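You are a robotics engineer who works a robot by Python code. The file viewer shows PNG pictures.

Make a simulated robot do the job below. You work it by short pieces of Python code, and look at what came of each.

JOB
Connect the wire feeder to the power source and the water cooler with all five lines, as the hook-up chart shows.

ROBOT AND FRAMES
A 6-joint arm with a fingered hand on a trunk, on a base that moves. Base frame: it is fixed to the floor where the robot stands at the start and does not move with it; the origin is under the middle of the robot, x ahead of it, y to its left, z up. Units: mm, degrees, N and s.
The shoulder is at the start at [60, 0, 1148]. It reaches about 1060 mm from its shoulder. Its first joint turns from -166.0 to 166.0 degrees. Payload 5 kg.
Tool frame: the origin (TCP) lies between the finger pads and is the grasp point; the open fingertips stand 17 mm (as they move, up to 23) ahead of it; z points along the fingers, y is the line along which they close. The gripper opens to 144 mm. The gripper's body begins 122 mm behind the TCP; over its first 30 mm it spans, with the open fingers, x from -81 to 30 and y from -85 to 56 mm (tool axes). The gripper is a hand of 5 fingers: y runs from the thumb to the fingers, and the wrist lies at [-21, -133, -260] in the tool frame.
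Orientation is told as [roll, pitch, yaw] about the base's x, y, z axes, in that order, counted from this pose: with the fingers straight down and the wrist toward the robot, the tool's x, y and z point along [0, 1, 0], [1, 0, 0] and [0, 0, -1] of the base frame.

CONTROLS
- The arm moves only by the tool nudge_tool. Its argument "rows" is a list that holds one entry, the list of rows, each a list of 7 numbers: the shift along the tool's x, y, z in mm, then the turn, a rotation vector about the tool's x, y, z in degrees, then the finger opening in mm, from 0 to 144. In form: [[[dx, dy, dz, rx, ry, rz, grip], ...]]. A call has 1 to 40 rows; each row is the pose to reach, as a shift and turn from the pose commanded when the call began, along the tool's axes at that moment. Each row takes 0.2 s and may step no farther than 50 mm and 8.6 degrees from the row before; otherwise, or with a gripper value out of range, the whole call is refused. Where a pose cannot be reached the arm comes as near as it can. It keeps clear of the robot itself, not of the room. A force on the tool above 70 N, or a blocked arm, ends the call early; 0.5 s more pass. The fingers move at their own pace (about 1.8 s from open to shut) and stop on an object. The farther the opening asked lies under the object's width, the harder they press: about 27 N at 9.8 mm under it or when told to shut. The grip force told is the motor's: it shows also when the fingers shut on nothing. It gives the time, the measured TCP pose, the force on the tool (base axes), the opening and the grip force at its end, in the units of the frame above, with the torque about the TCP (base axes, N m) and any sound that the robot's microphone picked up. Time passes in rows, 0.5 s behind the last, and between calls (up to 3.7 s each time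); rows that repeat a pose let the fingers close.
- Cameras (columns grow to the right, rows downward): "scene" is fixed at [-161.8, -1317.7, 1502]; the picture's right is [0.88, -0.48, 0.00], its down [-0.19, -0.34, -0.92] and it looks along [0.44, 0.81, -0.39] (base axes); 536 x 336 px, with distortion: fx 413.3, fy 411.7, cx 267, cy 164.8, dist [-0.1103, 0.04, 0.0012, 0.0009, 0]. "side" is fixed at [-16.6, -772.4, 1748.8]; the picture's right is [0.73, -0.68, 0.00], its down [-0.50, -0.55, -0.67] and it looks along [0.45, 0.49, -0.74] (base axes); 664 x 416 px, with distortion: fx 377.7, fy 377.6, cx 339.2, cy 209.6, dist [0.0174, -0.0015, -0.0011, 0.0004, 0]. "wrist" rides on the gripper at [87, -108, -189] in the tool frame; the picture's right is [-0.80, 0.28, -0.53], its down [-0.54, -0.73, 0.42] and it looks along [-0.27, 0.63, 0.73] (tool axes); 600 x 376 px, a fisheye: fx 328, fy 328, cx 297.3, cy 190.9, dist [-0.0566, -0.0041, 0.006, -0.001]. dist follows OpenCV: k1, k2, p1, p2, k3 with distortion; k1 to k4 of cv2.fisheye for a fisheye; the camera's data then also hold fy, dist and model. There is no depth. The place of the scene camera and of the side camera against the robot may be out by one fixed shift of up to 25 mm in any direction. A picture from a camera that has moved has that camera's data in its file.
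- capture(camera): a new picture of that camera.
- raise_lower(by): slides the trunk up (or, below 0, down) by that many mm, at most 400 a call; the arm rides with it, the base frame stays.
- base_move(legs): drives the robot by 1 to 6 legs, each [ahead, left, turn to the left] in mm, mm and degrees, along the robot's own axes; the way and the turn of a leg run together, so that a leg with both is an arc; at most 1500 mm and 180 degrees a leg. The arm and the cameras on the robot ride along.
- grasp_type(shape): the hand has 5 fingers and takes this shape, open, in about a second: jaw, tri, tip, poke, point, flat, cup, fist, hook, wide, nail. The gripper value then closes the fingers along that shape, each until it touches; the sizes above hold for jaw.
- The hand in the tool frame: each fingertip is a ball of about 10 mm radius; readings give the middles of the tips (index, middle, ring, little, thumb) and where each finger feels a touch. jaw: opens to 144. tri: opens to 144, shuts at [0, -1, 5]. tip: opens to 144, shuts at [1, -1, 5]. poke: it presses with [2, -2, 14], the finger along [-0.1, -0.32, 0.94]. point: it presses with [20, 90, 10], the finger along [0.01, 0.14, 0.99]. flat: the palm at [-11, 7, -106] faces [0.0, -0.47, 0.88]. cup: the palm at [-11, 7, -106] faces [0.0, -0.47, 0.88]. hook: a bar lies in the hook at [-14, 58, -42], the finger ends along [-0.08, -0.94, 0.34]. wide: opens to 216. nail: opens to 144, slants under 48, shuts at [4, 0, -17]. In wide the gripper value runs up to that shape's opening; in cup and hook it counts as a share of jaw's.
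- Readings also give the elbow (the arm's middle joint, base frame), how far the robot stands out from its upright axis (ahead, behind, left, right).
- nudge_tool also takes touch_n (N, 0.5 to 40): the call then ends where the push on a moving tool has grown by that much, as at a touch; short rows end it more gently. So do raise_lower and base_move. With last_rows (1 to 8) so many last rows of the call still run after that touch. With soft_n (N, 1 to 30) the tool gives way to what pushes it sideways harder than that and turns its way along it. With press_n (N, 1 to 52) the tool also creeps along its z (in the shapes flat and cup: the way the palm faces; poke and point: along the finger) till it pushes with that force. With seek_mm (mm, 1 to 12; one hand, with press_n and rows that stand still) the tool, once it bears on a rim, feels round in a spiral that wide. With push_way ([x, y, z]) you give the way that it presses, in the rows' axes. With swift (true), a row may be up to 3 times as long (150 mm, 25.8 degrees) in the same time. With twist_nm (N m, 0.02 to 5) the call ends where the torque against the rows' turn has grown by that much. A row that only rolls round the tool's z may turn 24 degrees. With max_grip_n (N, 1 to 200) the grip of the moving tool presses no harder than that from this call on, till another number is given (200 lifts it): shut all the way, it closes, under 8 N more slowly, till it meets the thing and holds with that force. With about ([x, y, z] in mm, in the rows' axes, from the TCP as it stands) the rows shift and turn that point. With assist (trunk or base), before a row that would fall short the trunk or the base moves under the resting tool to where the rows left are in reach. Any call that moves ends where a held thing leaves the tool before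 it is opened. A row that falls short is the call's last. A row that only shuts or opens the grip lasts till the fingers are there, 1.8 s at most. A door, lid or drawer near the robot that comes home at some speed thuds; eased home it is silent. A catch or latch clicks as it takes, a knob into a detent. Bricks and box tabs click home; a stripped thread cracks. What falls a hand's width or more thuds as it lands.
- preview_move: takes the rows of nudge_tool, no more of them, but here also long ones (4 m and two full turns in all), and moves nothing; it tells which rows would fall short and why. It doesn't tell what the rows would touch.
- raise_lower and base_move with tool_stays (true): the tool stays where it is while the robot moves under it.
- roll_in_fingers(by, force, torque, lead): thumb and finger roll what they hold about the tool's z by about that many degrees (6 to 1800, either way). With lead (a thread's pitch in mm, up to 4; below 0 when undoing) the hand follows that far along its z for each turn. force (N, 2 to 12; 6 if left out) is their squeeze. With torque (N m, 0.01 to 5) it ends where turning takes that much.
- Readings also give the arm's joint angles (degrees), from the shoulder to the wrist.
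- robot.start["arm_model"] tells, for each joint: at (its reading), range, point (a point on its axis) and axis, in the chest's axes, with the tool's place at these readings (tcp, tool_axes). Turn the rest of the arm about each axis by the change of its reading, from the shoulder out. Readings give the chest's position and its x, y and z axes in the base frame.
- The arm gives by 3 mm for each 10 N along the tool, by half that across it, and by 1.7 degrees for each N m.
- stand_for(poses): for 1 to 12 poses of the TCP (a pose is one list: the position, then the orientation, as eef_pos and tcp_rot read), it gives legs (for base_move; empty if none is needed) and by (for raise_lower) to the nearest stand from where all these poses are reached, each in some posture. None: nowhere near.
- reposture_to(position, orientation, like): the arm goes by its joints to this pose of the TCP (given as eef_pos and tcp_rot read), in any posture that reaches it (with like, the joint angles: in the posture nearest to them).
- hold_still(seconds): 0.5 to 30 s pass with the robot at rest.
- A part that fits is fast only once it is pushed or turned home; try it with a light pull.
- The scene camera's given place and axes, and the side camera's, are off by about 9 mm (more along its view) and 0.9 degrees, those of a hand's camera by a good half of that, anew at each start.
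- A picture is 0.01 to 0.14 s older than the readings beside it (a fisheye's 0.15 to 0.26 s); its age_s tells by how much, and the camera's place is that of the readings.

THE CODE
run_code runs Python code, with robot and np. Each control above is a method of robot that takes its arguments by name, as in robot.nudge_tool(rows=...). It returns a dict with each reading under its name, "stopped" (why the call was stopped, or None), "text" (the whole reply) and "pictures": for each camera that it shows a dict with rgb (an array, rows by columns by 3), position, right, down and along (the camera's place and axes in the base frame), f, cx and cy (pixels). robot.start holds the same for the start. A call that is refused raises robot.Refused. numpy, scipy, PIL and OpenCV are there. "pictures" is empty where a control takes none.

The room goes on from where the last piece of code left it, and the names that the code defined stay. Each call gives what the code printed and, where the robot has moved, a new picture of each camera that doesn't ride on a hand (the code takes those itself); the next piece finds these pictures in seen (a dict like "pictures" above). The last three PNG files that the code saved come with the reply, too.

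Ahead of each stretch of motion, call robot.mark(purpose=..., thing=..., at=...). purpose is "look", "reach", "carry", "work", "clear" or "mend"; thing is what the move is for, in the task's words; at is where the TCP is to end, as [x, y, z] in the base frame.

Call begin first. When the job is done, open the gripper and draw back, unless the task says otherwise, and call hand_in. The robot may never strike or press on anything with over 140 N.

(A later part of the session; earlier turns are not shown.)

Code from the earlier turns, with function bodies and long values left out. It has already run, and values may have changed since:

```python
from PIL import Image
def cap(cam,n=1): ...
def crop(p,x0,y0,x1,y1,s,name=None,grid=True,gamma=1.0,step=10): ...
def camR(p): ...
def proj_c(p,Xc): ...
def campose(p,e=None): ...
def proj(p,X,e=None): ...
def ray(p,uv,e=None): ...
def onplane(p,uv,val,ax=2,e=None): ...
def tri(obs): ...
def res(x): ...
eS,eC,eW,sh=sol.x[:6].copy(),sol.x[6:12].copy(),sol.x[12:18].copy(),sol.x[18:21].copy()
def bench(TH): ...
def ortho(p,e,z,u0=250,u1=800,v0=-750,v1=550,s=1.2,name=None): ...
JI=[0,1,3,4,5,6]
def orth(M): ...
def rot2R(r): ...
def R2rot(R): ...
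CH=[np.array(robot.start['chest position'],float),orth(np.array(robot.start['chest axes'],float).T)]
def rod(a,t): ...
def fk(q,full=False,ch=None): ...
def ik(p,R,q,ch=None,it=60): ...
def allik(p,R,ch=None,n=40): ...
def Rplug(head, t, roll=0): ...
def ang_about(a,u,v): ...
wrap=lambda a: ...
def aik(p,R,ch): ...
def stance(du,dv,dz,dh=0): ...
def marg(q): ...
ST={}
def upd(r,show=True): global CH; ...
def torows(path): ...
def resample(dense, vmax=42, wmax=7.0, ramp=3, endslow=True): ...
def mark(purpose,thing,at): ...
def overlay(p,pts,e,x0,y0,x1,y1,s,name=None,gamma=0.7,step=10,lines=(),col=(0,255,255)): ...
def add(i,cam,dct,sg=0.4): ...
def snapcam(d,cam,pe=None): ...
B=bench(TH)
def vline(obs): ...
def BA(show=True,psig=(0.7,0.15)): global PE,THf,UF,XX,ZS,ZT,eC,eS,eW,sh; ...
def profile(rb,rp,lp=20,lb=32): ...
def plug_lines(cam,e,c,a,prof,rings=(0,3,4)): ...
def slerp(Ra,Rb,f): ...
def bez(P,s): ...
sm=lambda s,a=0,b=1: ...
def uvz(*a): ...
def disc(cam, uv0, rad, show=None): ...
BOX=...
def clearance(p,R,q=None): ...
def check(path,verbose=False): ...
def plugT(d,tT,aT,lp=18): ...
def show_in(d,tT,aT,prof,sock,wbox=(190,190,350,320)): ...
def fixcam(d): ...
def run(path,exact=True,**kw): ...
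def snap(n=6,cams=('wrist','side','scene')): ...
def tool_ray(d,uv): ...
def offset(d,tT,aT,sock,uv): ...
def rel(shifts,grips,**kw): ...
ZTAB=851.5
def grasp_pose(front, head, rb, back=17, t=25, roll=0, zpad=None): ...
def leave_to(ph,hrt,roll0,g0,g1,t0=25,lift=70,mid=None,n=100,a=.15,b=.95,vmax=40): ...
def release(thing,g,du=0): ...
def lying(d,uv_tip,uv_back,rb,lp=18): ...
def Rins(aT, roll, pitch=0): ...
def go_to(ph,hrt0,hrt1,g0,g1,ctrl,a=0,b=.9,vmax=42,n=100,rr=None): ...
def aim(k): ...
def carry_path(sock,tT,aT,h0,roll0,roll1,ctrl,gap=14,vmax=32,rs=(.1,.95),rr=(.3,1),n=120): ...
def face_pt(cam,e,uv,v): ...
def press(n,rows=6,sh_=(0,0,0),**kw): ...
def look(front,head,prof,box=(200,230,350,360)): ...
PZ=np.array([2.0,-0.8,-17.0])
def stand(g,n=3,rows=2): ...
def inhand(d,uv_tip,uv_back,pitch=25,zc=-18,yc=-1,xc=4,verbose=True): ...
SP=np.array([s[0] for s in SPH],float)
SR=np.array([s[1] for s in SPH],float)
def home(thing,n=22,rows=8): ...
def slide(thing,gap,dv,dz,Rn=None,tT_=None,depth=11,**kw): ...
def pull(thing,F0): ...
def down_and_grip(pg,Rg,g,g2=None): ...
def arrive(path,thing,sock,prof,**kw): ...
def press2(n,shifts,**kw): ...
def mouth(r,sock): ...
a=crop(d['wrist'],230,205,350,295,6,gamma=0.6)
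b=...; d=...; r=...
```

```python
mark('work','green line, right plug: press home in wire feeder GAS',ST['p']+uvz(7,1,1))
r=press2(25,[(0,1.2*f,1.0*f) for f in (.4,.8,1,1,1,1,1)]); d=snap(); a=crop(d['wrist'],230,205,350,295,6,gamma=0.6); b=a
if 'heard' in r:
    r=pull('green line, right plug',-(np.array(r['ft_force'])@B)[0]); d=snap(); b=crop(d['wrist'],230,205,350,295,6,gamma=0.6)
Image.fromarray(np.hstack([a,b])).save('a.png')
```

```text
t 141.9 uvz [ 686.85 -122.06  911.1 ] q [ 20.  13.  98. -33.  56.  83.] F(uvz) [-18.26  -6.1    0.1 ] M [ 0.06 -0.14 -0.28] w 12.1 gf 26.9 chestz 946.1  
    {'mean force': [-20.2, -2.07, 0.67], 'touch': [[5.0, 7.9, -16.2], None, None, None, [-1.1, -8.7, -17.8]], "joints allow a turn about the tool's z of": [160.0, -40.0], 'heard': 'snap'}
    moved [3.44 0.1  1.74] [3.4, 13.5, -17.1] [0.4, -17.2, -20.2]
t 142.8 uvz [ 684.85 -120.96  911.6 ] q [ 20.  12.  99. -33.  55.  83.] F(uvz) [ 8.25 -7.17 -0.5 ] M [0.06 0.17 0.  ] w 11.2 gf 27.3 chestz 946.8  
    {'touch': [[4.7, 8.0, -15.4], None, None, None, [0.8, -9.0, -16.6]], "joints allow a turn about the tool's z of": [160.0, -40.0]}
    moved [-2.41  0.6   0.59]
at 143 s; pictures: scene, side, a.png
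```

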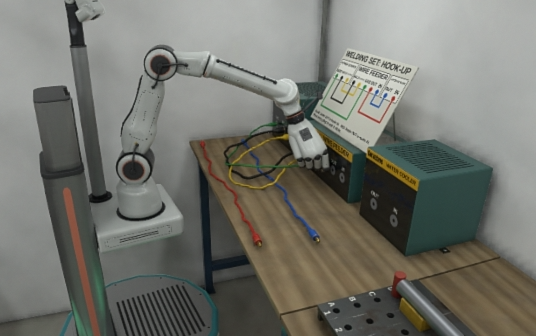

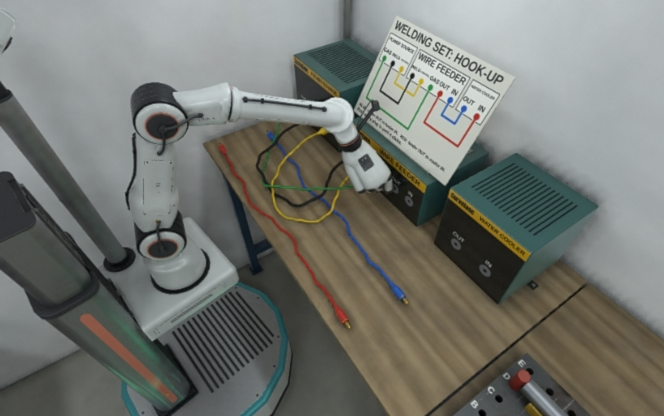

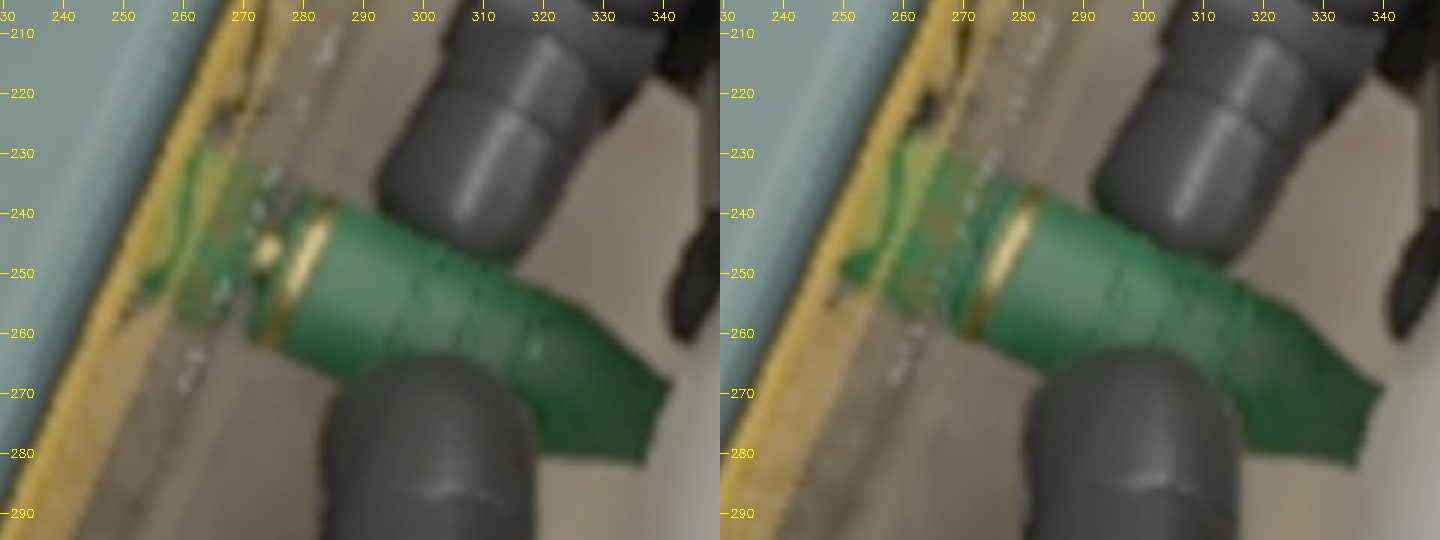

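```python
print(BOX, PZ, SP, SR, JI)
print(ST['r']['trunk travel left (down, up)'], ST['r']['chest position'], ST['r']['joint angles'])
print([(j['range']) for j in robot.start['arm_model']['joints']] if 'joints' in robot.start['arm_model'] else robot.start['arm_model'])
d=snap(10)
ortho(d['side'],eS,858,u0=200,u1=800,v0=-1000,v1=0,s=1.4,name='a.png')
ortho(d['scene'],eC,858,u0=200,u1=800,v0=-1000,v1=0,s=1.4,name='b.png')
```

```text
{'power': ([704, 115, 850], [945, 412, 1098]), 'feeder': ([704, -304, 850], [945, 53, 1028]), 'cooler': ([704, -614, 850], [948, -376, 1077]), 'wall': ([-2000, 440, 0], [2000, 900, 3000]), 'fixture': ([380, -1300, 850], [680, -715, 960])} [  2.   -0.8 -17. ] [[ -21.   -133.   -260.  ]
 [ -21.    -91.   -204.  ]
 [  87.   -108.   -189.  ]
 [   3.    -22.    -18.  ]
 [   5.    -45.    -32.  ]
 [  10.    -55.    -70.  ]
 [  12.    -55.   -120.  ]
 [   8.     55.    -50.  ]
 [   4.     38.    -28.  ]
 [   4.     19.    -16.  ]
 [  10.    -50.   -155.  ]
 [  10.      0.   -125.  ]
 [  10.     52.    -88.  ]
 [ -15.    -50.   -155.  ]
 [ -15.      0.   -125.  ]
 [ -15.     52.    -88.  ]
 [ -15.     40.    -45.75]
 [ -15.      5.    -43.75]
 [ -40.    -50.   -155.  ]
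 [ -40.      0.   -125.  ]
 [ -40.     52.    -88.  ]
 [ -40.     40.    -52.  ]
 [ -40.      5.    -50.  ]
 [ -62.    -50.   -155.  ]
 [ -62.      0.   -125.  ]
 [ -62.     52.    -88.  ]
 [ -62.     40.    -57.5 ]
 [ -62.      5.    -55.5 ]] [55. 45. 25. 11. 15. 18. 22. 11. 10.  9. 22. 22. 20. 22. 22. 20. 12. 10. 22. 22. 20. 12. 10. 22. 22. 20. 12. 10.] [0, 1, 3, 4, 5, 6]
[-356.0, 234.0] [1.7, -0.7, 946.8] [19.7, 11.8, 0.0, 99.1, -32.7, 55.3, 82.6]
{'at': [113.21, 11.9, 0.0, 81.22, -10.22, 126.17, -155.24], 'range': [[-164.0, 164.0], [-84.0, 118.0], [0.0, 0.0], [2.0, 147.0], [-164.0, 164.0], [-164.0, 164.0], [-172.0, 172.0]], 'point': [[60.8, 0.9, -171.4], [60.9, 1.0, 0.2], [52.4, -19.0, 104.1], [17.3, -100.9, 338.4], [-35.1, -223.3, 370.5], [-145.0, -479.4, 355.6], [-102.9, -479.5, 299.7]], 'axis': [[-0.0008, -0.0009, -1.0], [0.919, -0.3942, -0.0004], [0.0, 0.0, 0.0], [0.919, -0.3942, -0.0004], [-0.3936, -0.9177, -0.0533], [0.5895, -0.7874, -0.1804], [0.6014, -0.0019, -0.799]], 'slides': [False, False, False, False, False, False, False], 'tcp': [-11.7, -458.6, 95.3], 'tool_axes': [[0.0014, 1.0, -0.0014], [1.0, -0.0014, -0.0006], [-0.0006, -0.0014, -1.0]]}
at 143 s; pictures: a.png, b.png
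```

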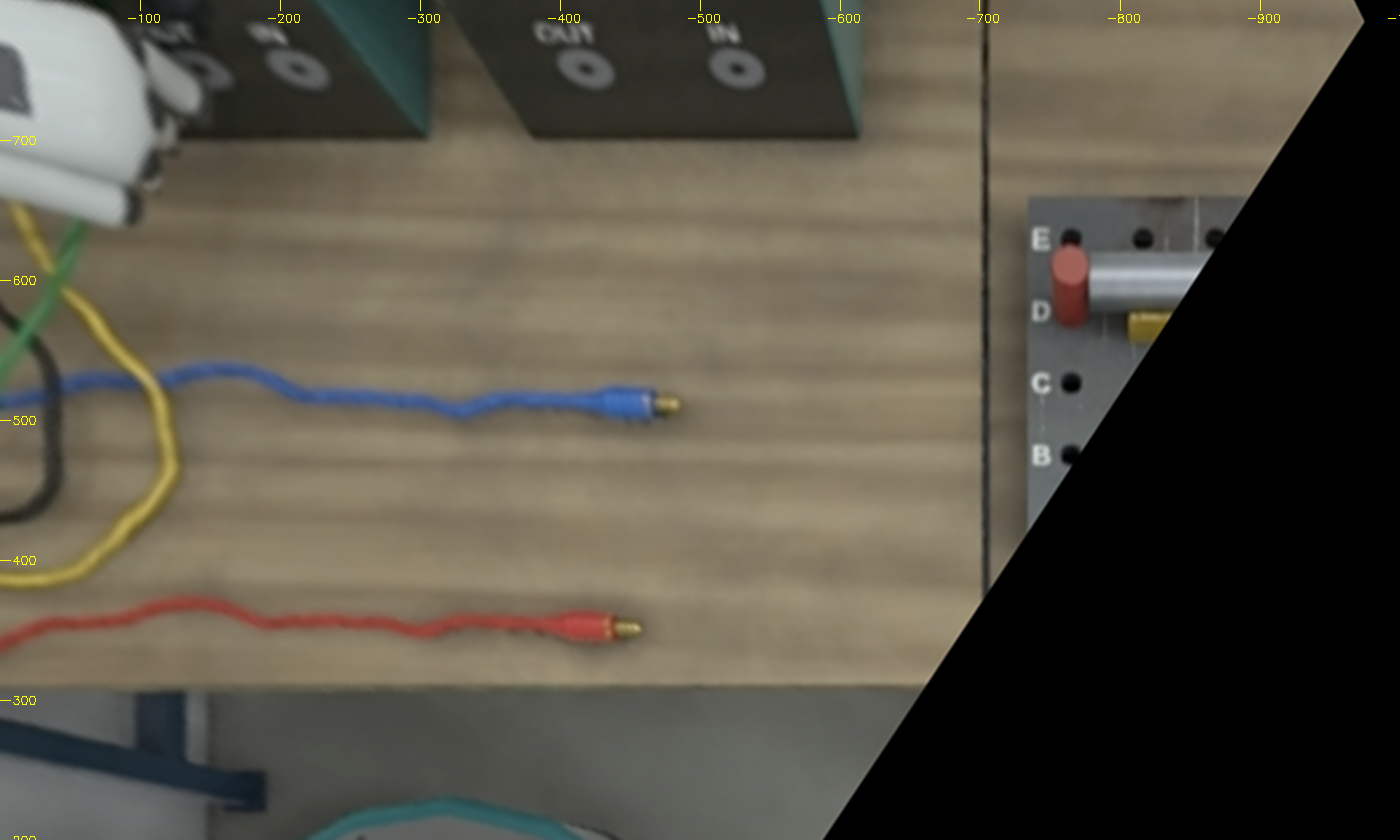

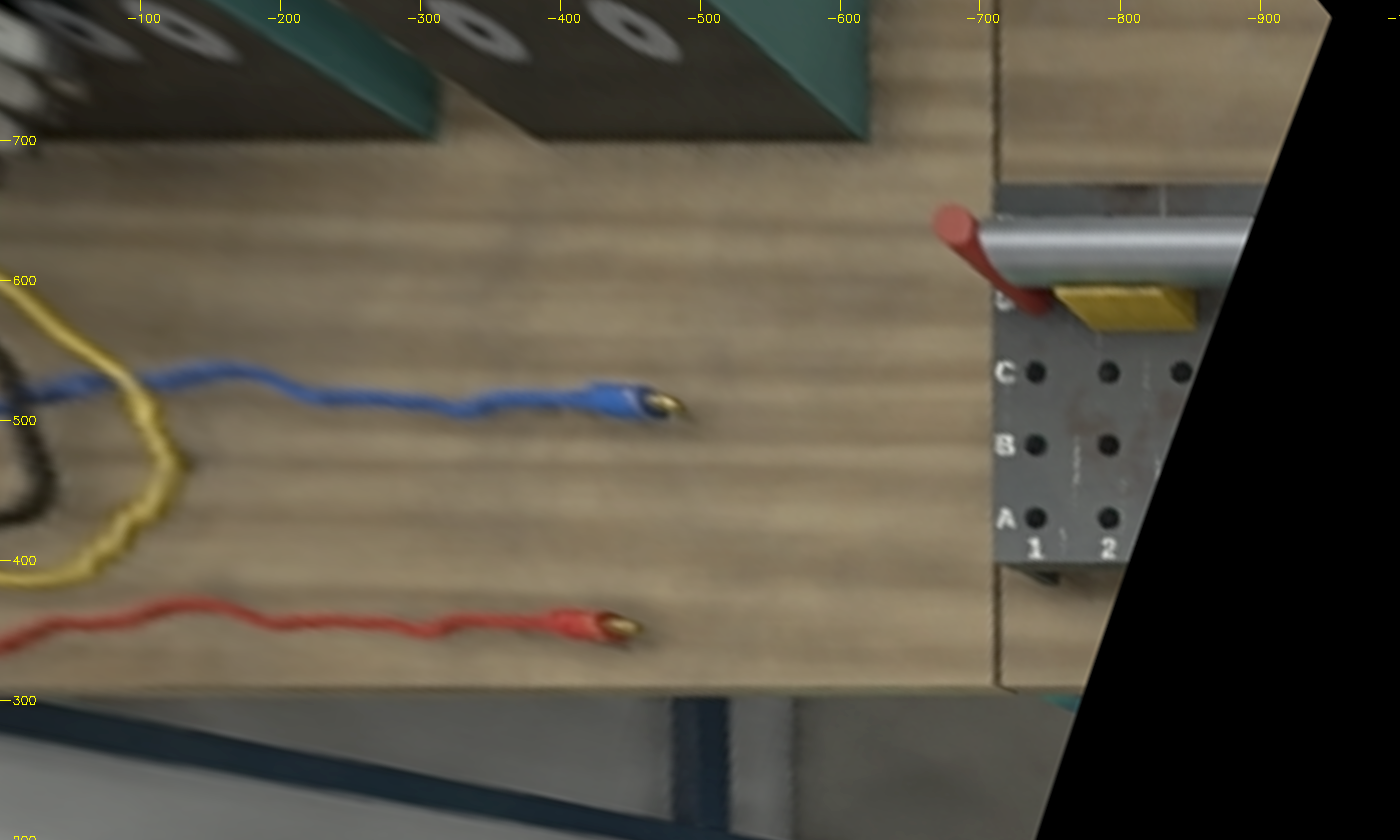

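```python
def Rp4(head,pitch,roll,t=25):
    # plug nose pitched up by 'pitch'
    h=np.radians(head); left=uvz(-np.sin(h),np.cos(h),0)
    return rod(left,-np.radians(pitch))@Rplug(head,t,roll)
def sol(p,R,ch=None):
    s=aik(p,R,ch or CH)
    return None if not s else s[0]
def show(name,p,R,ch=None):
    q=sol(p,R,ch)
    if q is None: print(name,'none'); return
    print(name,(p@B).round(),q[JI].round(),'marg %.0f'%marg(q),{k:int(v) for k,v in clearance(p,R,q if ch is None else None).items() if v<70})
tT0=np.array([40,-0.8,0.7]); aT0=np.array([np.cos(np.radians(25)),0,np.sin(np.radians(25))])
for roll in(0,15): show('blue near r%d'%roll,*grasp_pose((511,-467),-90,10,back=21,roll=roll,zpad=ZTAB+11))
for roll in(0,15): show('red near r%d'%roll,*grasp_pose((352,-439),-90,10,back=21,roll=roll,zpad=ZTAB+11))
for s in('cO','cI','fO','fI'):
    for roll in(0,10,20):
        R=Rins(aT0,roll); show(s+' r%d'%roll,aim(s)+18*B[:,0]-R@tT0,R)
for f in[(530,-260),(500,-200),(400,-150),(400,-250)]:
    show('far %s'%(f,),*grasp_pose(f,90,10,back=21,roll=0,zpad=ZTAB+11))
best=[]
for dz in(0,200):
  ch=[CH[0]+[0,0,dz],CH[1]]; best=[]
  for u in(420,480):
    for z in range(1150,1550,50):
      for head in(-100,-90,-75):
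        for pitch in(45,60):
          for roll in(0,25,50):
            R=Rp4(head,pitch,roll); vb=None
            for v in range(-500,-1000,-20):
                q=sol(uvz(u,v,z),R,ch)
                if q is None or marg(q)<8 or q[3]<15: break
                vb=v; qb=q
            if vb is None: continue
            h=z-860; a=250; s=np.sqrt(h*h+2*a*h); x=a*np.arcsinh(s/a); front=vb+x+max(810-s,0)
            best.append((front,u,vb,z,head,pitch,roll,qb[JI].round()))
  best.sort(key=lambda x:x[0]); print('dz',dz)
  for b in best[:8]: print(b)
  for b in [b for b in best if b[1]==480 and b[4]==-90 and b[5]==45 and b[6]==25]: print('  ',b)
```

```text
blue near r0 [ 510. -451.  846.] [ 39.  43.  67. -75. 117. 125.] marg 47 {'feeder': 22, 'cooler': 26, 'chart': 44, 'table': 2}
blue near r15 [ 514. -451.  847.] [ 42.  33.  80. -59.  95. 139.] marg 33 {'table': -1}
red near r0 [ 351. -423.  846.] [ 45.  20. 104. -69.  97. 138.] marg 34 {'table': 2}
red near r15 [ 355. -423.  847.] [ 49.  11. 111. -56.  80. 145.] marg 27 {'table': -1}
cO r0 [ 683. -446.  911.] [ 43.  26.  85. -45.  39.  78.] marg 62 {'cooler': 15, 'chart': 62, 'table': 67}
cO r10 [ 683. -443.  911.] [ 46.  29.  78. -28.  47.  61.] marg 69 {'cooler': 15, 'table': 64}
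cO r20 [ 683. -441.  911.] [ 49.  33.  69. -18.  58.  48.] marg 67 {'cooler': 15, 'table': 59}
cI r0 [ 683. -546.  911.] [ 50.  37.  69. -34.  41.  62.] marg 67 {'cooler': 15, 'table': 67}
cI r10 [ 683. -544.  911.] [ 52.  41.  58. -23.  54.  47.] marg 56 {'cooler': 15, 'table': 64}
cI r20 [ 683. -541.  911.] [ 55.  49.  44. -18.  70.  37.] marg 42 {'cooler': 15, 'table': 59}
fO r0 [ 683. -192.  911.] [ 17.  12. 104. -64.  53. 107.] marg 43 {'feeder': 15, 'chart': 62, 'table': 67}
fO r10 [ 683. -189.  911.] [ 22.  12. 102. -47.  51.  94.] marg 45 {'feeder': 15, 'chart': 69, 'table': 64}
fO r20 [ 683. -186.  911.] [ 26.  13.  98. -31.  52.  81.] marg 49 {'feeder': 15, 'chart': 67, 'table': 59}
fI r0 [ 683. -257.  911.] [ 24.  14. 102. -61.  48. 101.] marg 45 {'feeder': 15, 'cooler': 62, 'chart': 62, 'table': 67}
fI r10 [ 683. -254.  911.] [ 29.  15.  98. -42.  48.  87.] marg 49 {'feeder': 15, 'cooler': 54, 'chart': 69, 'table': 64}
fI r20 [ 683. -251.  911.] [ 33.  16.  94. -26.  52.  72.] marg 53 {'feeder': 15, 'cooler': 48, 'chart': 67, 'table': 59}
far (530, -260) [ 531. -276.  846.] [ 60.  22. 101.  31.  72. -90.] marg 46 {'table': 2}
far (500, -200) [ 501. -216.  846.] [ 59.  12. 114.  35.  68. -91.] marg 33 {'table': 2}
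far (400, -150) [ 401. -166.  846.] [ 65.  -2. 131.  33.  71. -99.] marg 16 {'table': 2}
far (400, -250) [ 401. -266.  846.] [  72.   10.  116.   27.   78. -103.] marg 31 {'table': 2}
dz 0
(np.float64(-289.36674630042813), 420, -840, 1350, -75, 60, 25, array([ 71.,  47.,  17., -55.,  51., 122.]))
(np.float64(-289.36674630042813), 420, -840, 1350, -75, 60, 50, array([81., 41., 29.,  4., 35., 90.]))
(np.float64(-284.9780260057549), 420, -800, 1400, -100, 60, 50, array([ 68.,  44.,  16., -58.,  59., 132.]))
(np.float64(-284.9780260057549), 420, -800, 1400, -90, 60, 50, array([ 72.,  35.,  32., -40.,  43., 127.]))
(np.float64(-284.9780260057549), 420, -800, 1400, -75, 60, 50, array([80., 36., 31., -1., 39., 92.]))
(np.float64(-281.39268881835335), 420, -760, 1450, -90, 60, 50, array([ 70.,  33.,  27., -41.,  51., 121.]))
(np.float64(-281.39268881835335), 420, -760, 1450, -75, 60, 50, array([78., 33., 27., -6., 47., 94.]))
(np.float64(-280.9972310599244), 420, -900, 1250, -75, 60, 50, array([82., 51., 27., 14., 27., 84.]))
   (np.float64(-128.52612682399422), 480, -780, 1200, -90, 45, 25, array([ 58.,  49.,  26., -78.,  79., 132.]))
   (np.float64(-120.99723105992439), 480, -740, 1250, -90, 45, 25, array([ 56.,  44.,  28., -80.,  84., 129.]))
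   (np.float64(-114.66378858711931), 480, -700, 1300, -90, 45, 25, array([ 54.,  42.,  23., -82.,  91., 122.]))
   (np.float64(-89.36674630042813), 480, -640, 1350, -90, 45, 25, array([ 49.,  36.,  24., -87.,  99., 117.]))
   (np.float64(-44.978026005754884), 480, -560, 1400, -90, 45, 25, array([ 43.,  31.,  25., -95., 109., 111.]))
dz 200
(np.float64(-421.39268881835335), 420, -900, 1450, -75, 60, 50, array([82., 51., 27., 14., 27., 84.]))
(np.float64(-384.9780260057549), 480, -900, 1400, -75, 60, 50, array([78., 55., 28.,  6., 20., 95.]))
(np.float64(-381.39268881835335), 420, -860, 1450, -90, 45, 50, array([ 75.,  49.,  20., -31.,  56., 116.]))
(np.float64(-364.9780260057549), 420, -880, 1400, -75, 45, 50, array([82., 52., 23., -1., 48., 89.]))
(np.float64(-361.39268881835335), 420, -840, 1450, -75, 45, 25, array([ 71.,  48.,  20., -50.,  63., 111.]))
(np.float64(-361.39268881835335), 420, -840, 1450, -75, 45, 50, array([81., 41., 33., -2., 47., 90.]))
(np.float64(-361.39268881835335), 420, -840, 1450, -75, 60, 0, array([ 63.,  55.,  21., -97.,  72., 139.]))
(np.float64(-349.36674630042813), 420, -900, 1350, -75, 45, 50, array([82., 54., 27.,  3., 41., 88.]))
   (np.float64(-264.9780260057549), 480, -780, 1400, -90, 45, 25, array([ 58.,  49.,  26., -78.,  79., 132.]))
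   (np.float64(-261.39268881835335), 480, -740, 1450, -90, 45, 25, array([ 56.,  44.,  28., -80.,  84., 129.]))
   (np.float64(-214.357246318801), 480, -700, 1500, -90, 45, 25, array([ 54.,  42.,  23., -82.,  91., 122.]))
at 143 s; pictures: none, as the robot has not moved
```

```python
pb=profile(10,4.5,18,31)
fb,hb=np.array([511.,-467.]),-91
pg,Rg=grasp_pose(fb,hb,10,back=22,roll=4,zpad=ZTAB+10.5); ph=pg+[0,0,50]
path=leave_to(ph,(hb,25,4),20,29,36,lift=85,mid=[uvz(540,-250,1030)],a=.25,b=.95,vmax=40)[1:]
check(path,True); t=robot.preview_move(rows=[torows(path)])['text']; print(t)
```

```text
[ 682.65 -124.4   918.83] [ 20.  11.  99. -32.  56.  82.] {'feeder': 13}
[ 673.47 -134.06  935.93] [ 21.   9.  99. -33.  58.  81.] {'feeder': 23}
[ 655.04 -153.98  957.07] [ 23.   6. 101. -33.  59.  80.] {'feeder': 42}
[ 632.7  -180.86  972.61] [ 27.   3. 102. -31.  59.  75.] {}
[ 610.74 -211.02  981.23] [ 30.   1. 103. -33.  61.  77.] {}
[ 594.35 -236.52  983.98] [ 30.   0. 104. -39.  63.  84.] {}
[ 582.23 -257.32  983.95] [ 30.   0. 104. -45.  66.  92.] {}
[ 572.1  -276.24  982.46] [ 30.   1. 103. -50.  70.  98.] {}
[ 563.23 -294.13  979.91] [ 30.   3. 102. -55.  75. 104.] {}
[ 555.26 -311.44  976.46] [ 30.   6.  99. -59.  80. 109.] {}
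[ 548.   -328.43  972.18] [ 30.   9.  97. -63.  85. 112.] {}
[ 541.33 -345.3   967.05] [ 31.  13.  93. -66.  91. 115.] {}
[ 535.14 -362.22  961.02] [ 32.  17.  89. -68.  97. 117.] {}
[ 529.4  -379.36  953.91] [ 33.  21.  84. -71. 103. 118.] {}
[ 524.03 -397.01  945.36] [ 34.  26.  79. -73. 109. 119.] {}
[ 518.99 -415.63  934.58] [ 36.  31.  73. -74. 115. 120.] {}
[ 514.57 -434.6   920.44] [ 38.  36.  68. -76. 120. 120.] {}
[ 511.99 -448.05  904.27] [ 39.  38.  65. -75. 120. 121.] {'cooler': 55}
[ 511.63 -450.38  895.73] [ 40.  39.  66. -75. 119. 122.] {'cooler': 50, 'table': 51}
rows 19 ik err 0.0 margin 43 maxstep 7 end q [ 40.  39.  66. -75. 119. 122.] {'feeder': 13, 'cooler': 50, 'chart': 62, 'table': 51}
every row is in reach
fingertips at the last pose, as now bent (base frame): [[416.0, -519.0, 911.0], [437.0, -478.0, 967.0], [445.0, -453.0, 965.0], [449.0, -435.0, 964.0], [447.0, -521.0, 915.0]]
at 143 s; pictures: scene, side
```

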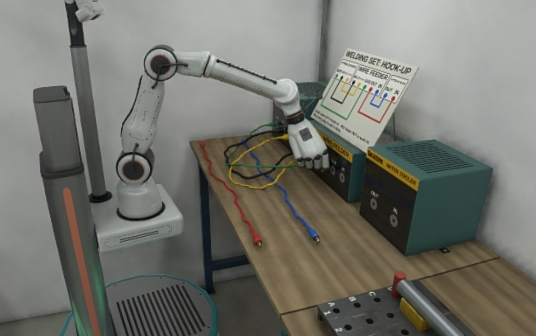

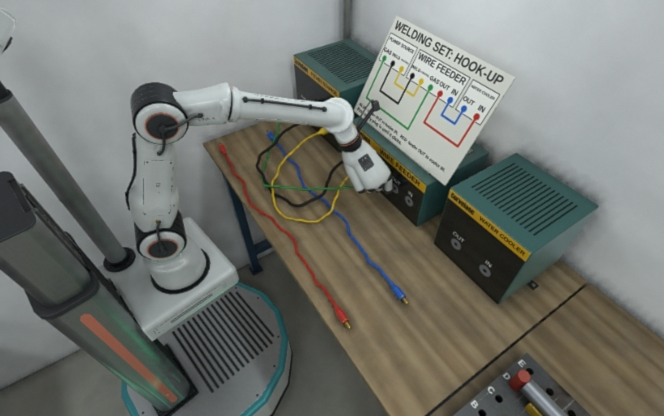

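```python
mark('clear','green line, right plug',ST['p']); r=rel([(1.5,-1.2,0)],[29])
path=leave_to(ph,(hb,25,4),20,29,36,lift=90,mid=[uvz(540,-240,1030)],a=.25,b=.95,vmax=40)[1:]
check(path)
mark('reach','blue line, right plug',pg)
r=run(path,exact=False)
d=look(fb,hb,pb,box=(200,200,350,350))
ortho(d['side'],eS,858,u0=260,u1=760,v0=-700,v1=460,s=1.3,name='c.png')
```

```text
t 143.4 uvz [ 685.98 -122.3   912.4 ] q [ 20.  12.  99. -33.  56.  82.] F(uvz) [ 0.34 -2.07  1.4 ] M [-0.    0.02  0.02] w 12.9 gf 0.1 chestz 948.1  
    {'touch': [[5.3, 7.9, -14.7], None, None, None, [1.0, -9.2, -16.9]], "joints allow a turn about the tool's z of": [160.0, -40.0]}
    moved [ 0.46 -1.09  1.42]
rows 19 ik err 0.0 margin 43 maxstep 7 end q [ 40.  39.  66. -75. 119. 122.] {'feeder': 13, 'cooler': 50, 'chart': 61, 'table': 51}
t 148.4 uvz [ 509.79 -448.67  892.9 ] q [ 39.  38.  67. -74. 118. 124.] F(uvz) [-0.94  0.15 -0.6 ] M [ 0.01  0.   -0.04] w 34.3 gf 0.1 chestz 947.2  
    {"joints allow a turn about the tool's z of": [70.0, -150.0]}
    read-aim [-1.83  1.71 -2.83]
at 148 s; pictures: scene, side, b.png, a.png, c.png
```

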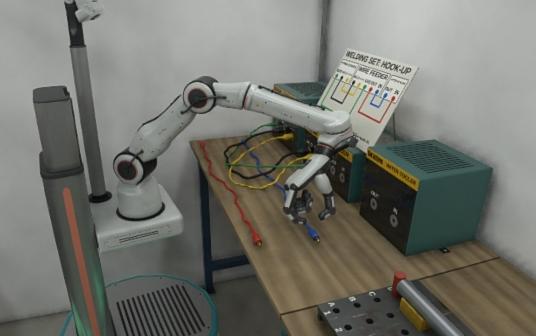

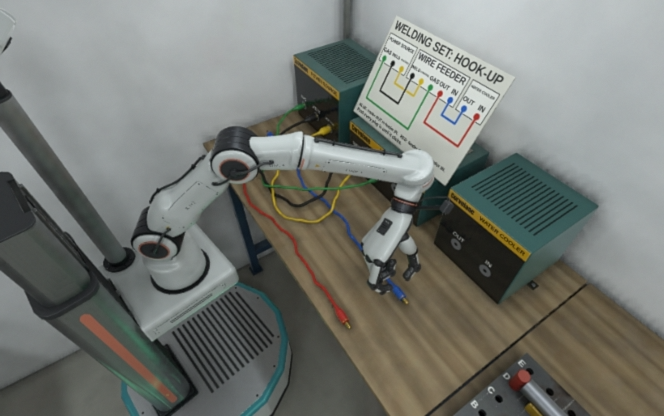

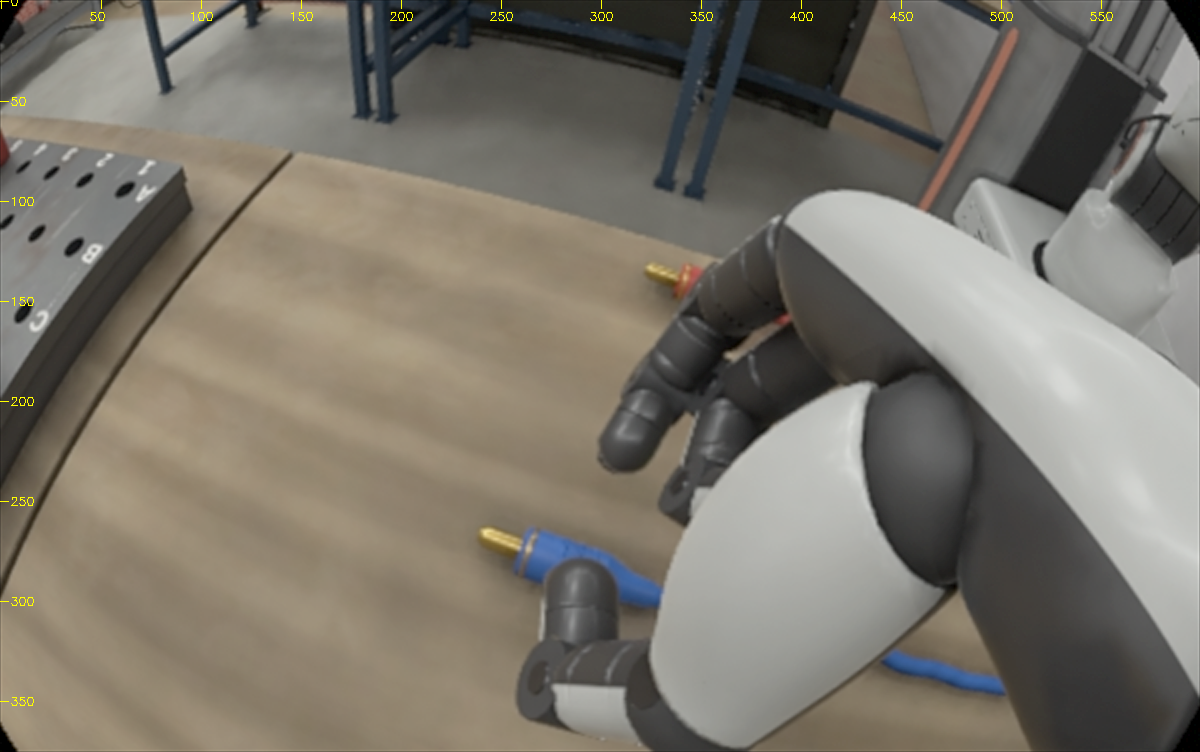

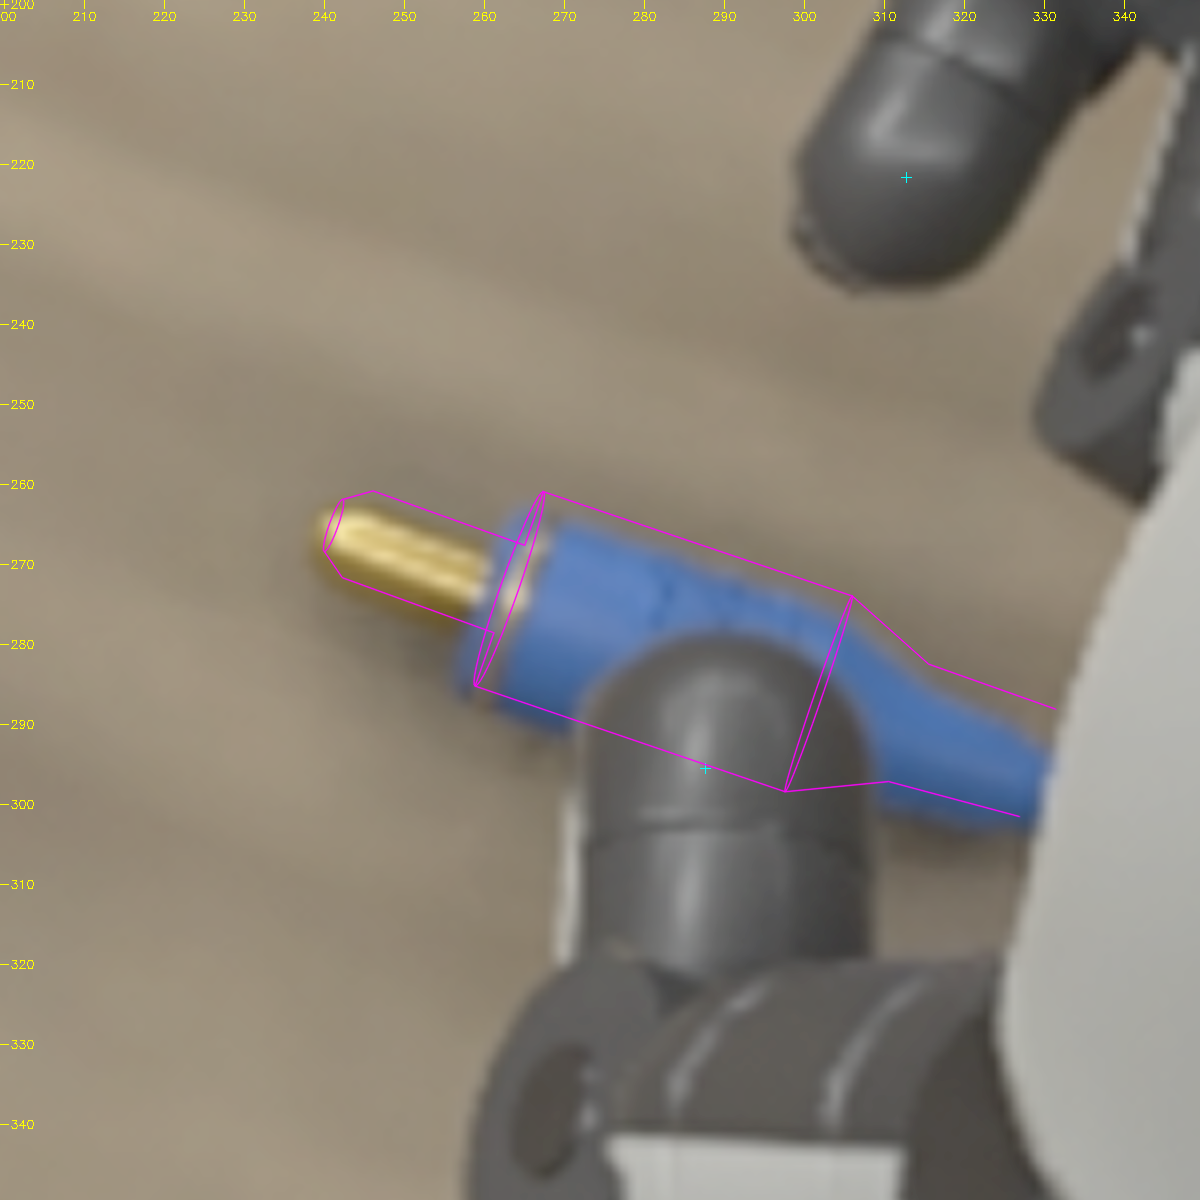

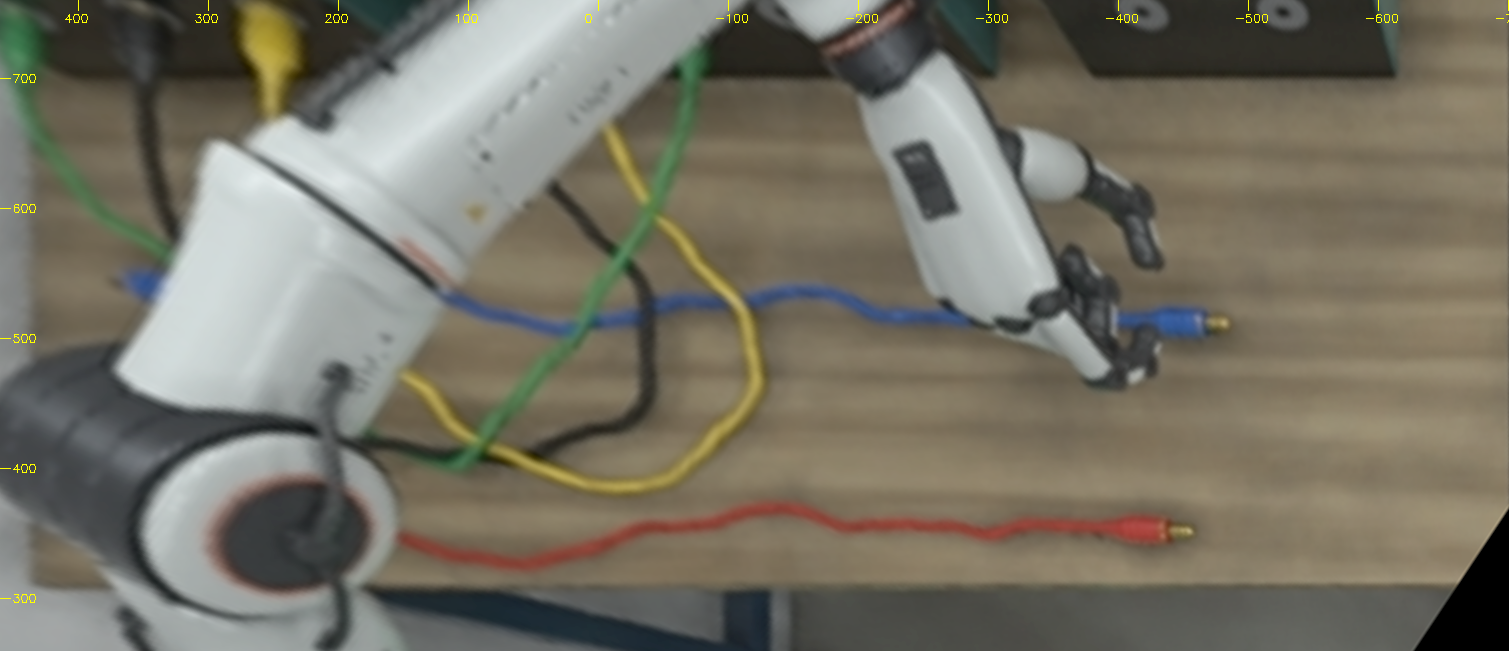

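```python
d=snap(8)
fb,hb=lying(d,(238.8,266.6),(311,292.5),10)
pb=profile(10,4.3,18,31); h=np.radians(hb)
overlay(d['wrist'],[],eW,230,245,340,315,11,'a.png',lines=plug_lines(d['wrist'],eW,uvz(fb[0],fb[1],ZTAB+10),uvz(np.cos(h),np.sin(h),0),pb),gamma=0.6)
pg,Rg=grasp_pose(fb,hb,10,back=22,roll=2,zpad=ZTAB+10.5); show('g',pg,Rg); print(ST['p']@B)
```

```text
front [ 513.14 -468.25  861.5 ] head -91.8
g [ 513. -452.  846.] [ 39.  44.  65. -74. 116. 126.] marg 46 {'feeder': 26, 'cooler': 24, 'chart': 47, 'table': 2}
[ 510.2  -448.42  893.05]
at 148 s; pictures: a.png
```

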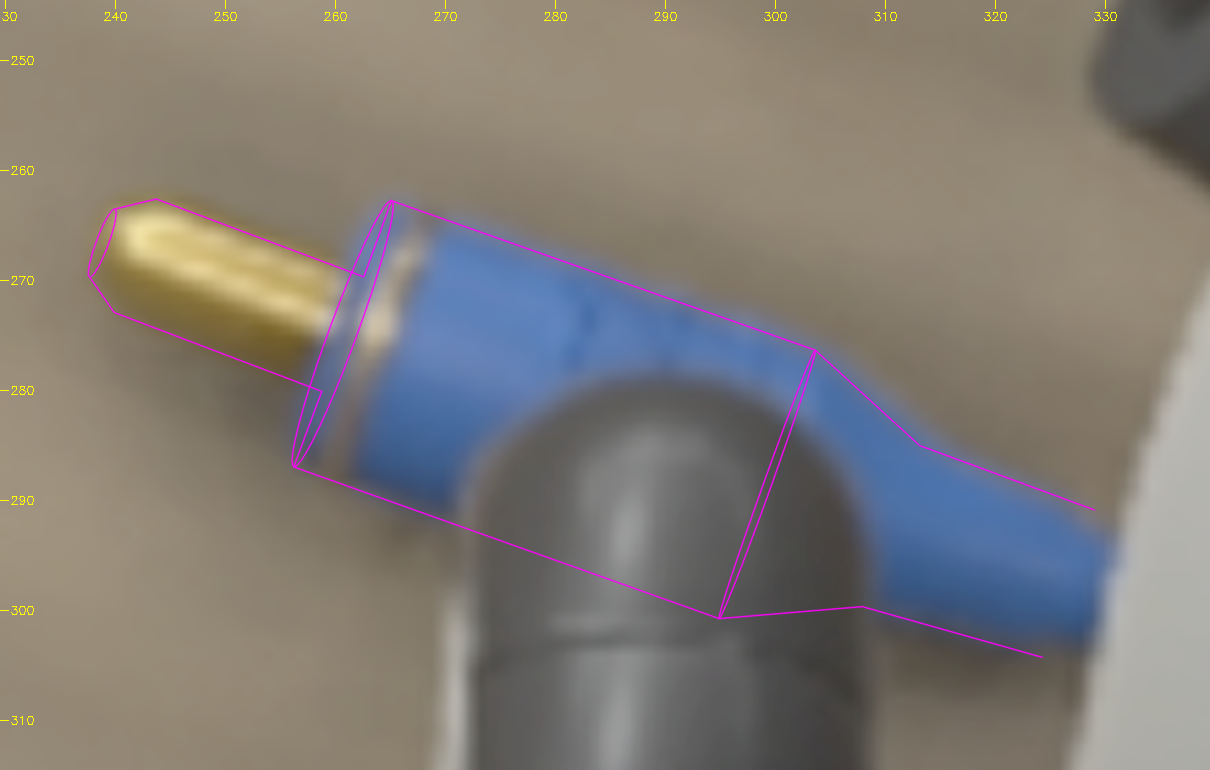

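```python
pg,Rg=grasp_pose(fb,hb,10,back=22.5,roll=2,zpad=ZTAB+10.3)
mark('reach','blue line, right plug',pg)
d=down_and_grip(pg,Rg,36,33)
```

```text
rows 9 ik err 0.0 margin 45 maxstep 2 end q [ 39.  44.  65. -74. 116. 126.] {'feeder': 26, 'cooler': 24, 'chart': 47, 'table': 2}
t 152.7 uvz [ 512.12 -449.91  846.5 ] q [ 39.  43.  66. -74. 116. 127.] F(uvz) [-0.92  0.05  0.2 ] M [ 0.   -0.02 -0.04] w 11.7 gf 27.0 chestz 947.3  
    {'mean force': [0.09, 0.01, 0.04], 'touch': [[4.7, 6.6, -14.7], None, None, None, [3.5, -12.3, -15.3]], "joints allow a turn about the tool's z of": [60.0, -150.0]}
    read-aim [-1.31  1.22  0.97]
[5.4, 13.4, -15.9] [2.8, -20.0, -18.0] [10.69 12.72]
at 153 s; pictures: scene, side, a.png
```

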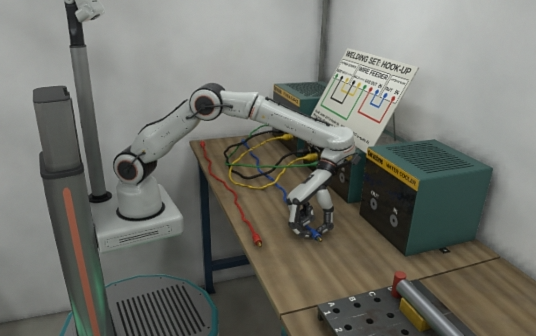

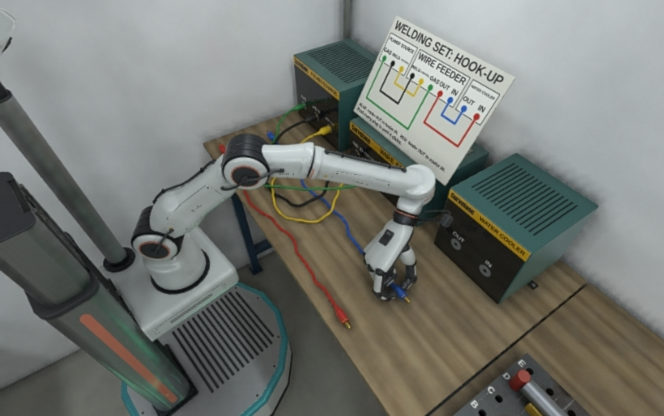

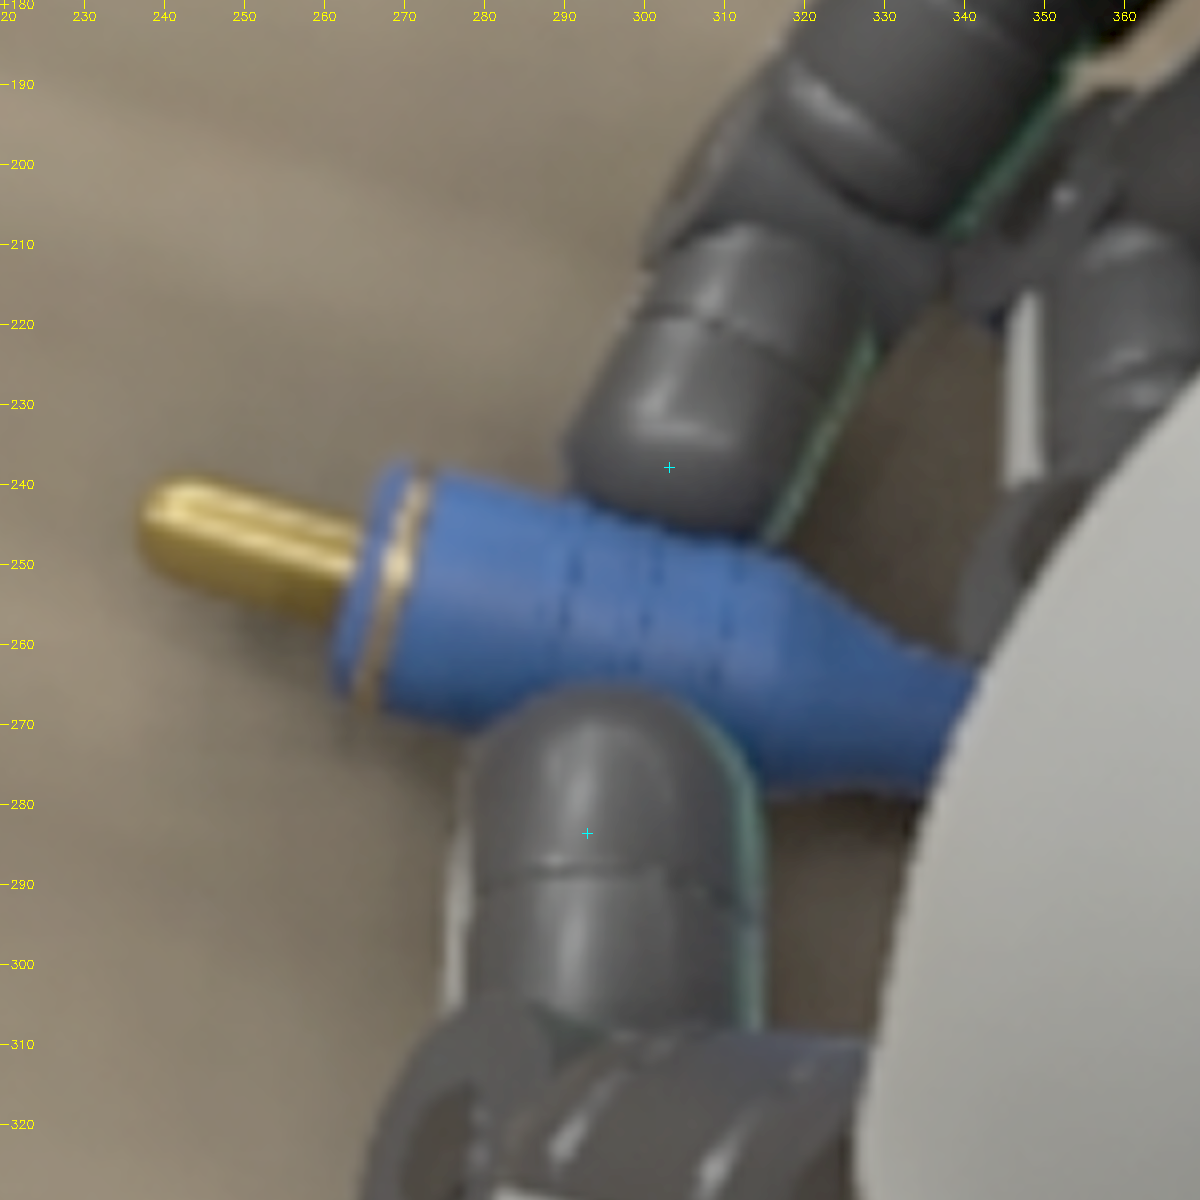

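```python
d0b=d
tT,aT=inhand(d,(236.5,245.2),(338,271),pitch=25,zc=-15.8,yc=-2.9)
print('tip world',(d['p']+d['R']@tT)@B)
def pull_path(P,h0,h1,pit,r0,r1,vmax=34,ps=(.1,1)):
    p0,Ra=ST['p'].copy(),ST['R'].copy(); D0=Rplug(h0,25,r0).T@Ra
    dense=[(bez([p0]+P,s),Rp4(h0+(h1-h0)*sm(s,.2,1),pit*sm(s,*ps),r0+(r1-r0)*sm(s,.1,.9))@D0,0) for s in np.linspace(0,1,120)]
    return resample(dense,vmax=vmax,wmax=7)
path=pull_path([uvz(505,-540,900),uvz(470,-720,1050),uvz(435,-805,1345)],hb,-78,57,2,32)
check(path,True); print(robot.preview_move(rows=[torows(path)])['text'])
```

```text
tip [39.42 -7.22  1.33] axis [ 0.9  -0.09  0.42] yaw -5.3 at pinch [  4.    -3.61 -15.19]
tip world [ 518.36 -487.02  861.92]
[ 512.26 -457.02  850.08] [ 40.  44.  65. -74. 117. 126.] {'feeder': 32, 'cooler': 22, 'chart': 50, 'table': 6}
[ 510.61 -472.4   860.07] [ 41.  45.  62. -75. 118. 123.] {'feeder': 45, 'cooler': 17, 'chart': 57, 'table': 16}
[ 507.6  -496.13  876.9 ] [ 43.  46.  58. -77. 120. 119.] {'cooler': 21, 'table': 33}
[ 503.9  -521.55  896.8 ] [ 44.  45.  56. -78. 118. 119.] {'cooler': 37, 'table': 52}
[ 499.95 -546.01  917.83] [ 45.  44.  56. -77. 113. 122.] {'cooler': 58}
[ 495.84 -569.54  939.87] [ 47.  41.  59. -76. 107. 127.] {}
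[ 491.63 -592.13  962.84] [ 48.  38.  62. -75.  99. 132.] {}
[ 487.35 -613.79  986.69] [ 49.  34.  66. -75.  91. 138.] {}
[ 483.03 -634.51 1011.35] [ 51.  31.  70. -75.  83. 143.] {}
[ 478.7  -654.27 1036.78] [ 53.  29.  72. -75.  75. 148.] {}
[ 474.37 -673.08 1062.93] [ 54.  26.  75. -75.  68. 152.] {}
[ 470.06 -690.92 1089.75] [ 57.  25.  76. -76.  61. 156.] {}
[ 465.79 -707.78 1117.2 ] [ 59.  24.  76. -76.  54. 158.] {}
[ 461.56 -723.66 1145.23] [ 61.  23.  75. -76.  49. 160.] {}
[ 457.38 -738.57 1173.81] [ 62.  23.  73. -76.  44. 161.] {}
[ 453.27 -752.5  1202.88] [ 64.  24.  70. -74.  41. 160.] {}
[ 449.23 -765.45 1232.41] [ 66.  25.  66. -71.  39. 157.] {}
[ 445.27 -777.43 1262.36] [ 67.  26.  61. -67.  38. 152.] {}
[ 441.39 -788.44 1292.69] [ 68.  28.  54. -62.  40. 145.] {}
[ 437.98 -797.54 1320.27] [ 69.  32.  46. -57.  42. 137.] {}
[ 435.86 -802.89 1337.77] [ 69.  34.  39. -54.  45. 131.] {}
[ 435. -805. 1345.] [ 69.  36.  35. -52.  47. 128.] {}
rows 22 ik err 0.0 margin 11 maxstep 8 end q [ 69.  36.  35. -52.  47. 128.] {'feeder': 32, 'cooler': 17, 'chart': 50, 'table': 6}
every row is in reach
fingertips at the last pose, as now bent (base frame): [[282.0, -860.0, 1348.0], [265.0, -791.0, 1340.0], [266.0, -777.0, 1318.0], [267.0, -767.0, 1304.0], [309.0, -841.0, 1355.0]]
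at 153 s; pictures: scene, side
```

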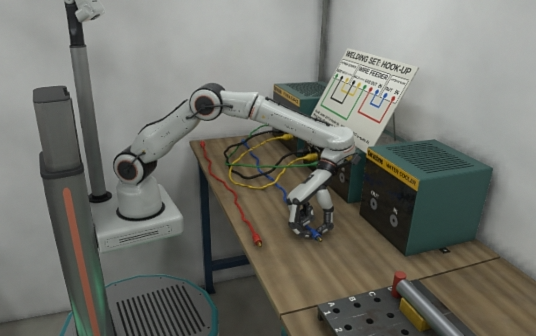

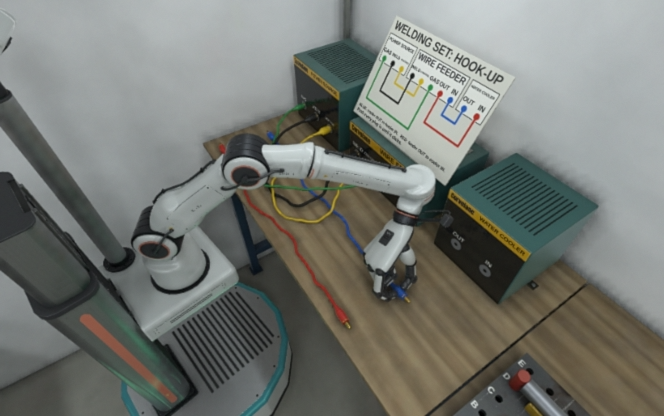

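```python
def pull_path(P,h0,h1,pit,r0,r1,vmax=34,ps=(.1,1)):
    p0,Ra=ST['p'].copy(),ST['R'].copy(); D0=Rplug(h0,25,r0).T@Ra
    dense=[(bez([p0]+P,s),Rp4(h0+(h1-h0)*sm(s,.1,.9),pit*sm(s,*ps),r0+(r1-r0)*(1-(1-s)**2))@D0,0) for s in np.linspace(0,1,120)]
    return resample(dense,vmax=vmax,wmax=7)
path=pull_path([uvz(500,-535,905),uvz(470,-720,1050),uvz(438,-800,1335)],hb,-78,55,2,32,vmax=32)
check(path); t=robot.preview_move(rows=[torows(path)])['text']; assert t.startswith('every'),t
mark('carry','blue line, right plug: draw the line out from under the others',path[-1][0])
r=run(path,max_grip_n=200); print(r['fingertips'])
d=snap(8); overlay(d['wrist'],d['p']+d['tips']@d['R'].T,eW,220,180,370,330,6,'a.png',gamma=0.6)
ortho(d['side'],eS,858,u0=260,u1=760,v0=-700,v1=460,s=1.3,name='c.png')
```

```text
rows 22 ik err 0.0 margin 15 maxstep 8 end q [ 69.  35.  36. -52.  49. 127.] {'feeder': 38, 'cooler': 27, 'chart': 57, 'table': 6}
t 157.6 uvz [ 439.23 -801.08 1336.5 ] q [ 69.  35.  37. -52.  49. 126.] F(uvz) [-0.47  1.04  0.  ] M [-0.02  0.02  0.02] w 11.3 gf 27.1 chestz 946.7  
    {'touch': [[4.1, 7.5, -14.6], None, None, None, [3.4, -11.8, -14.5]], "joints allow a turn about the tool's z of": [10.0, -40.0]}
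    read-aim [ 1.23 -1.08  1.5 ]
[[5.2, 13.2, -16.1], [-11.3, -4.2, -82.7], [-36.1, -6.1, -93.1], [-52.2, -7.1, -99.5], [3.7, -19.4, -18.5]]
at 158 s; pictures: scene, side, a.png, c.png
```

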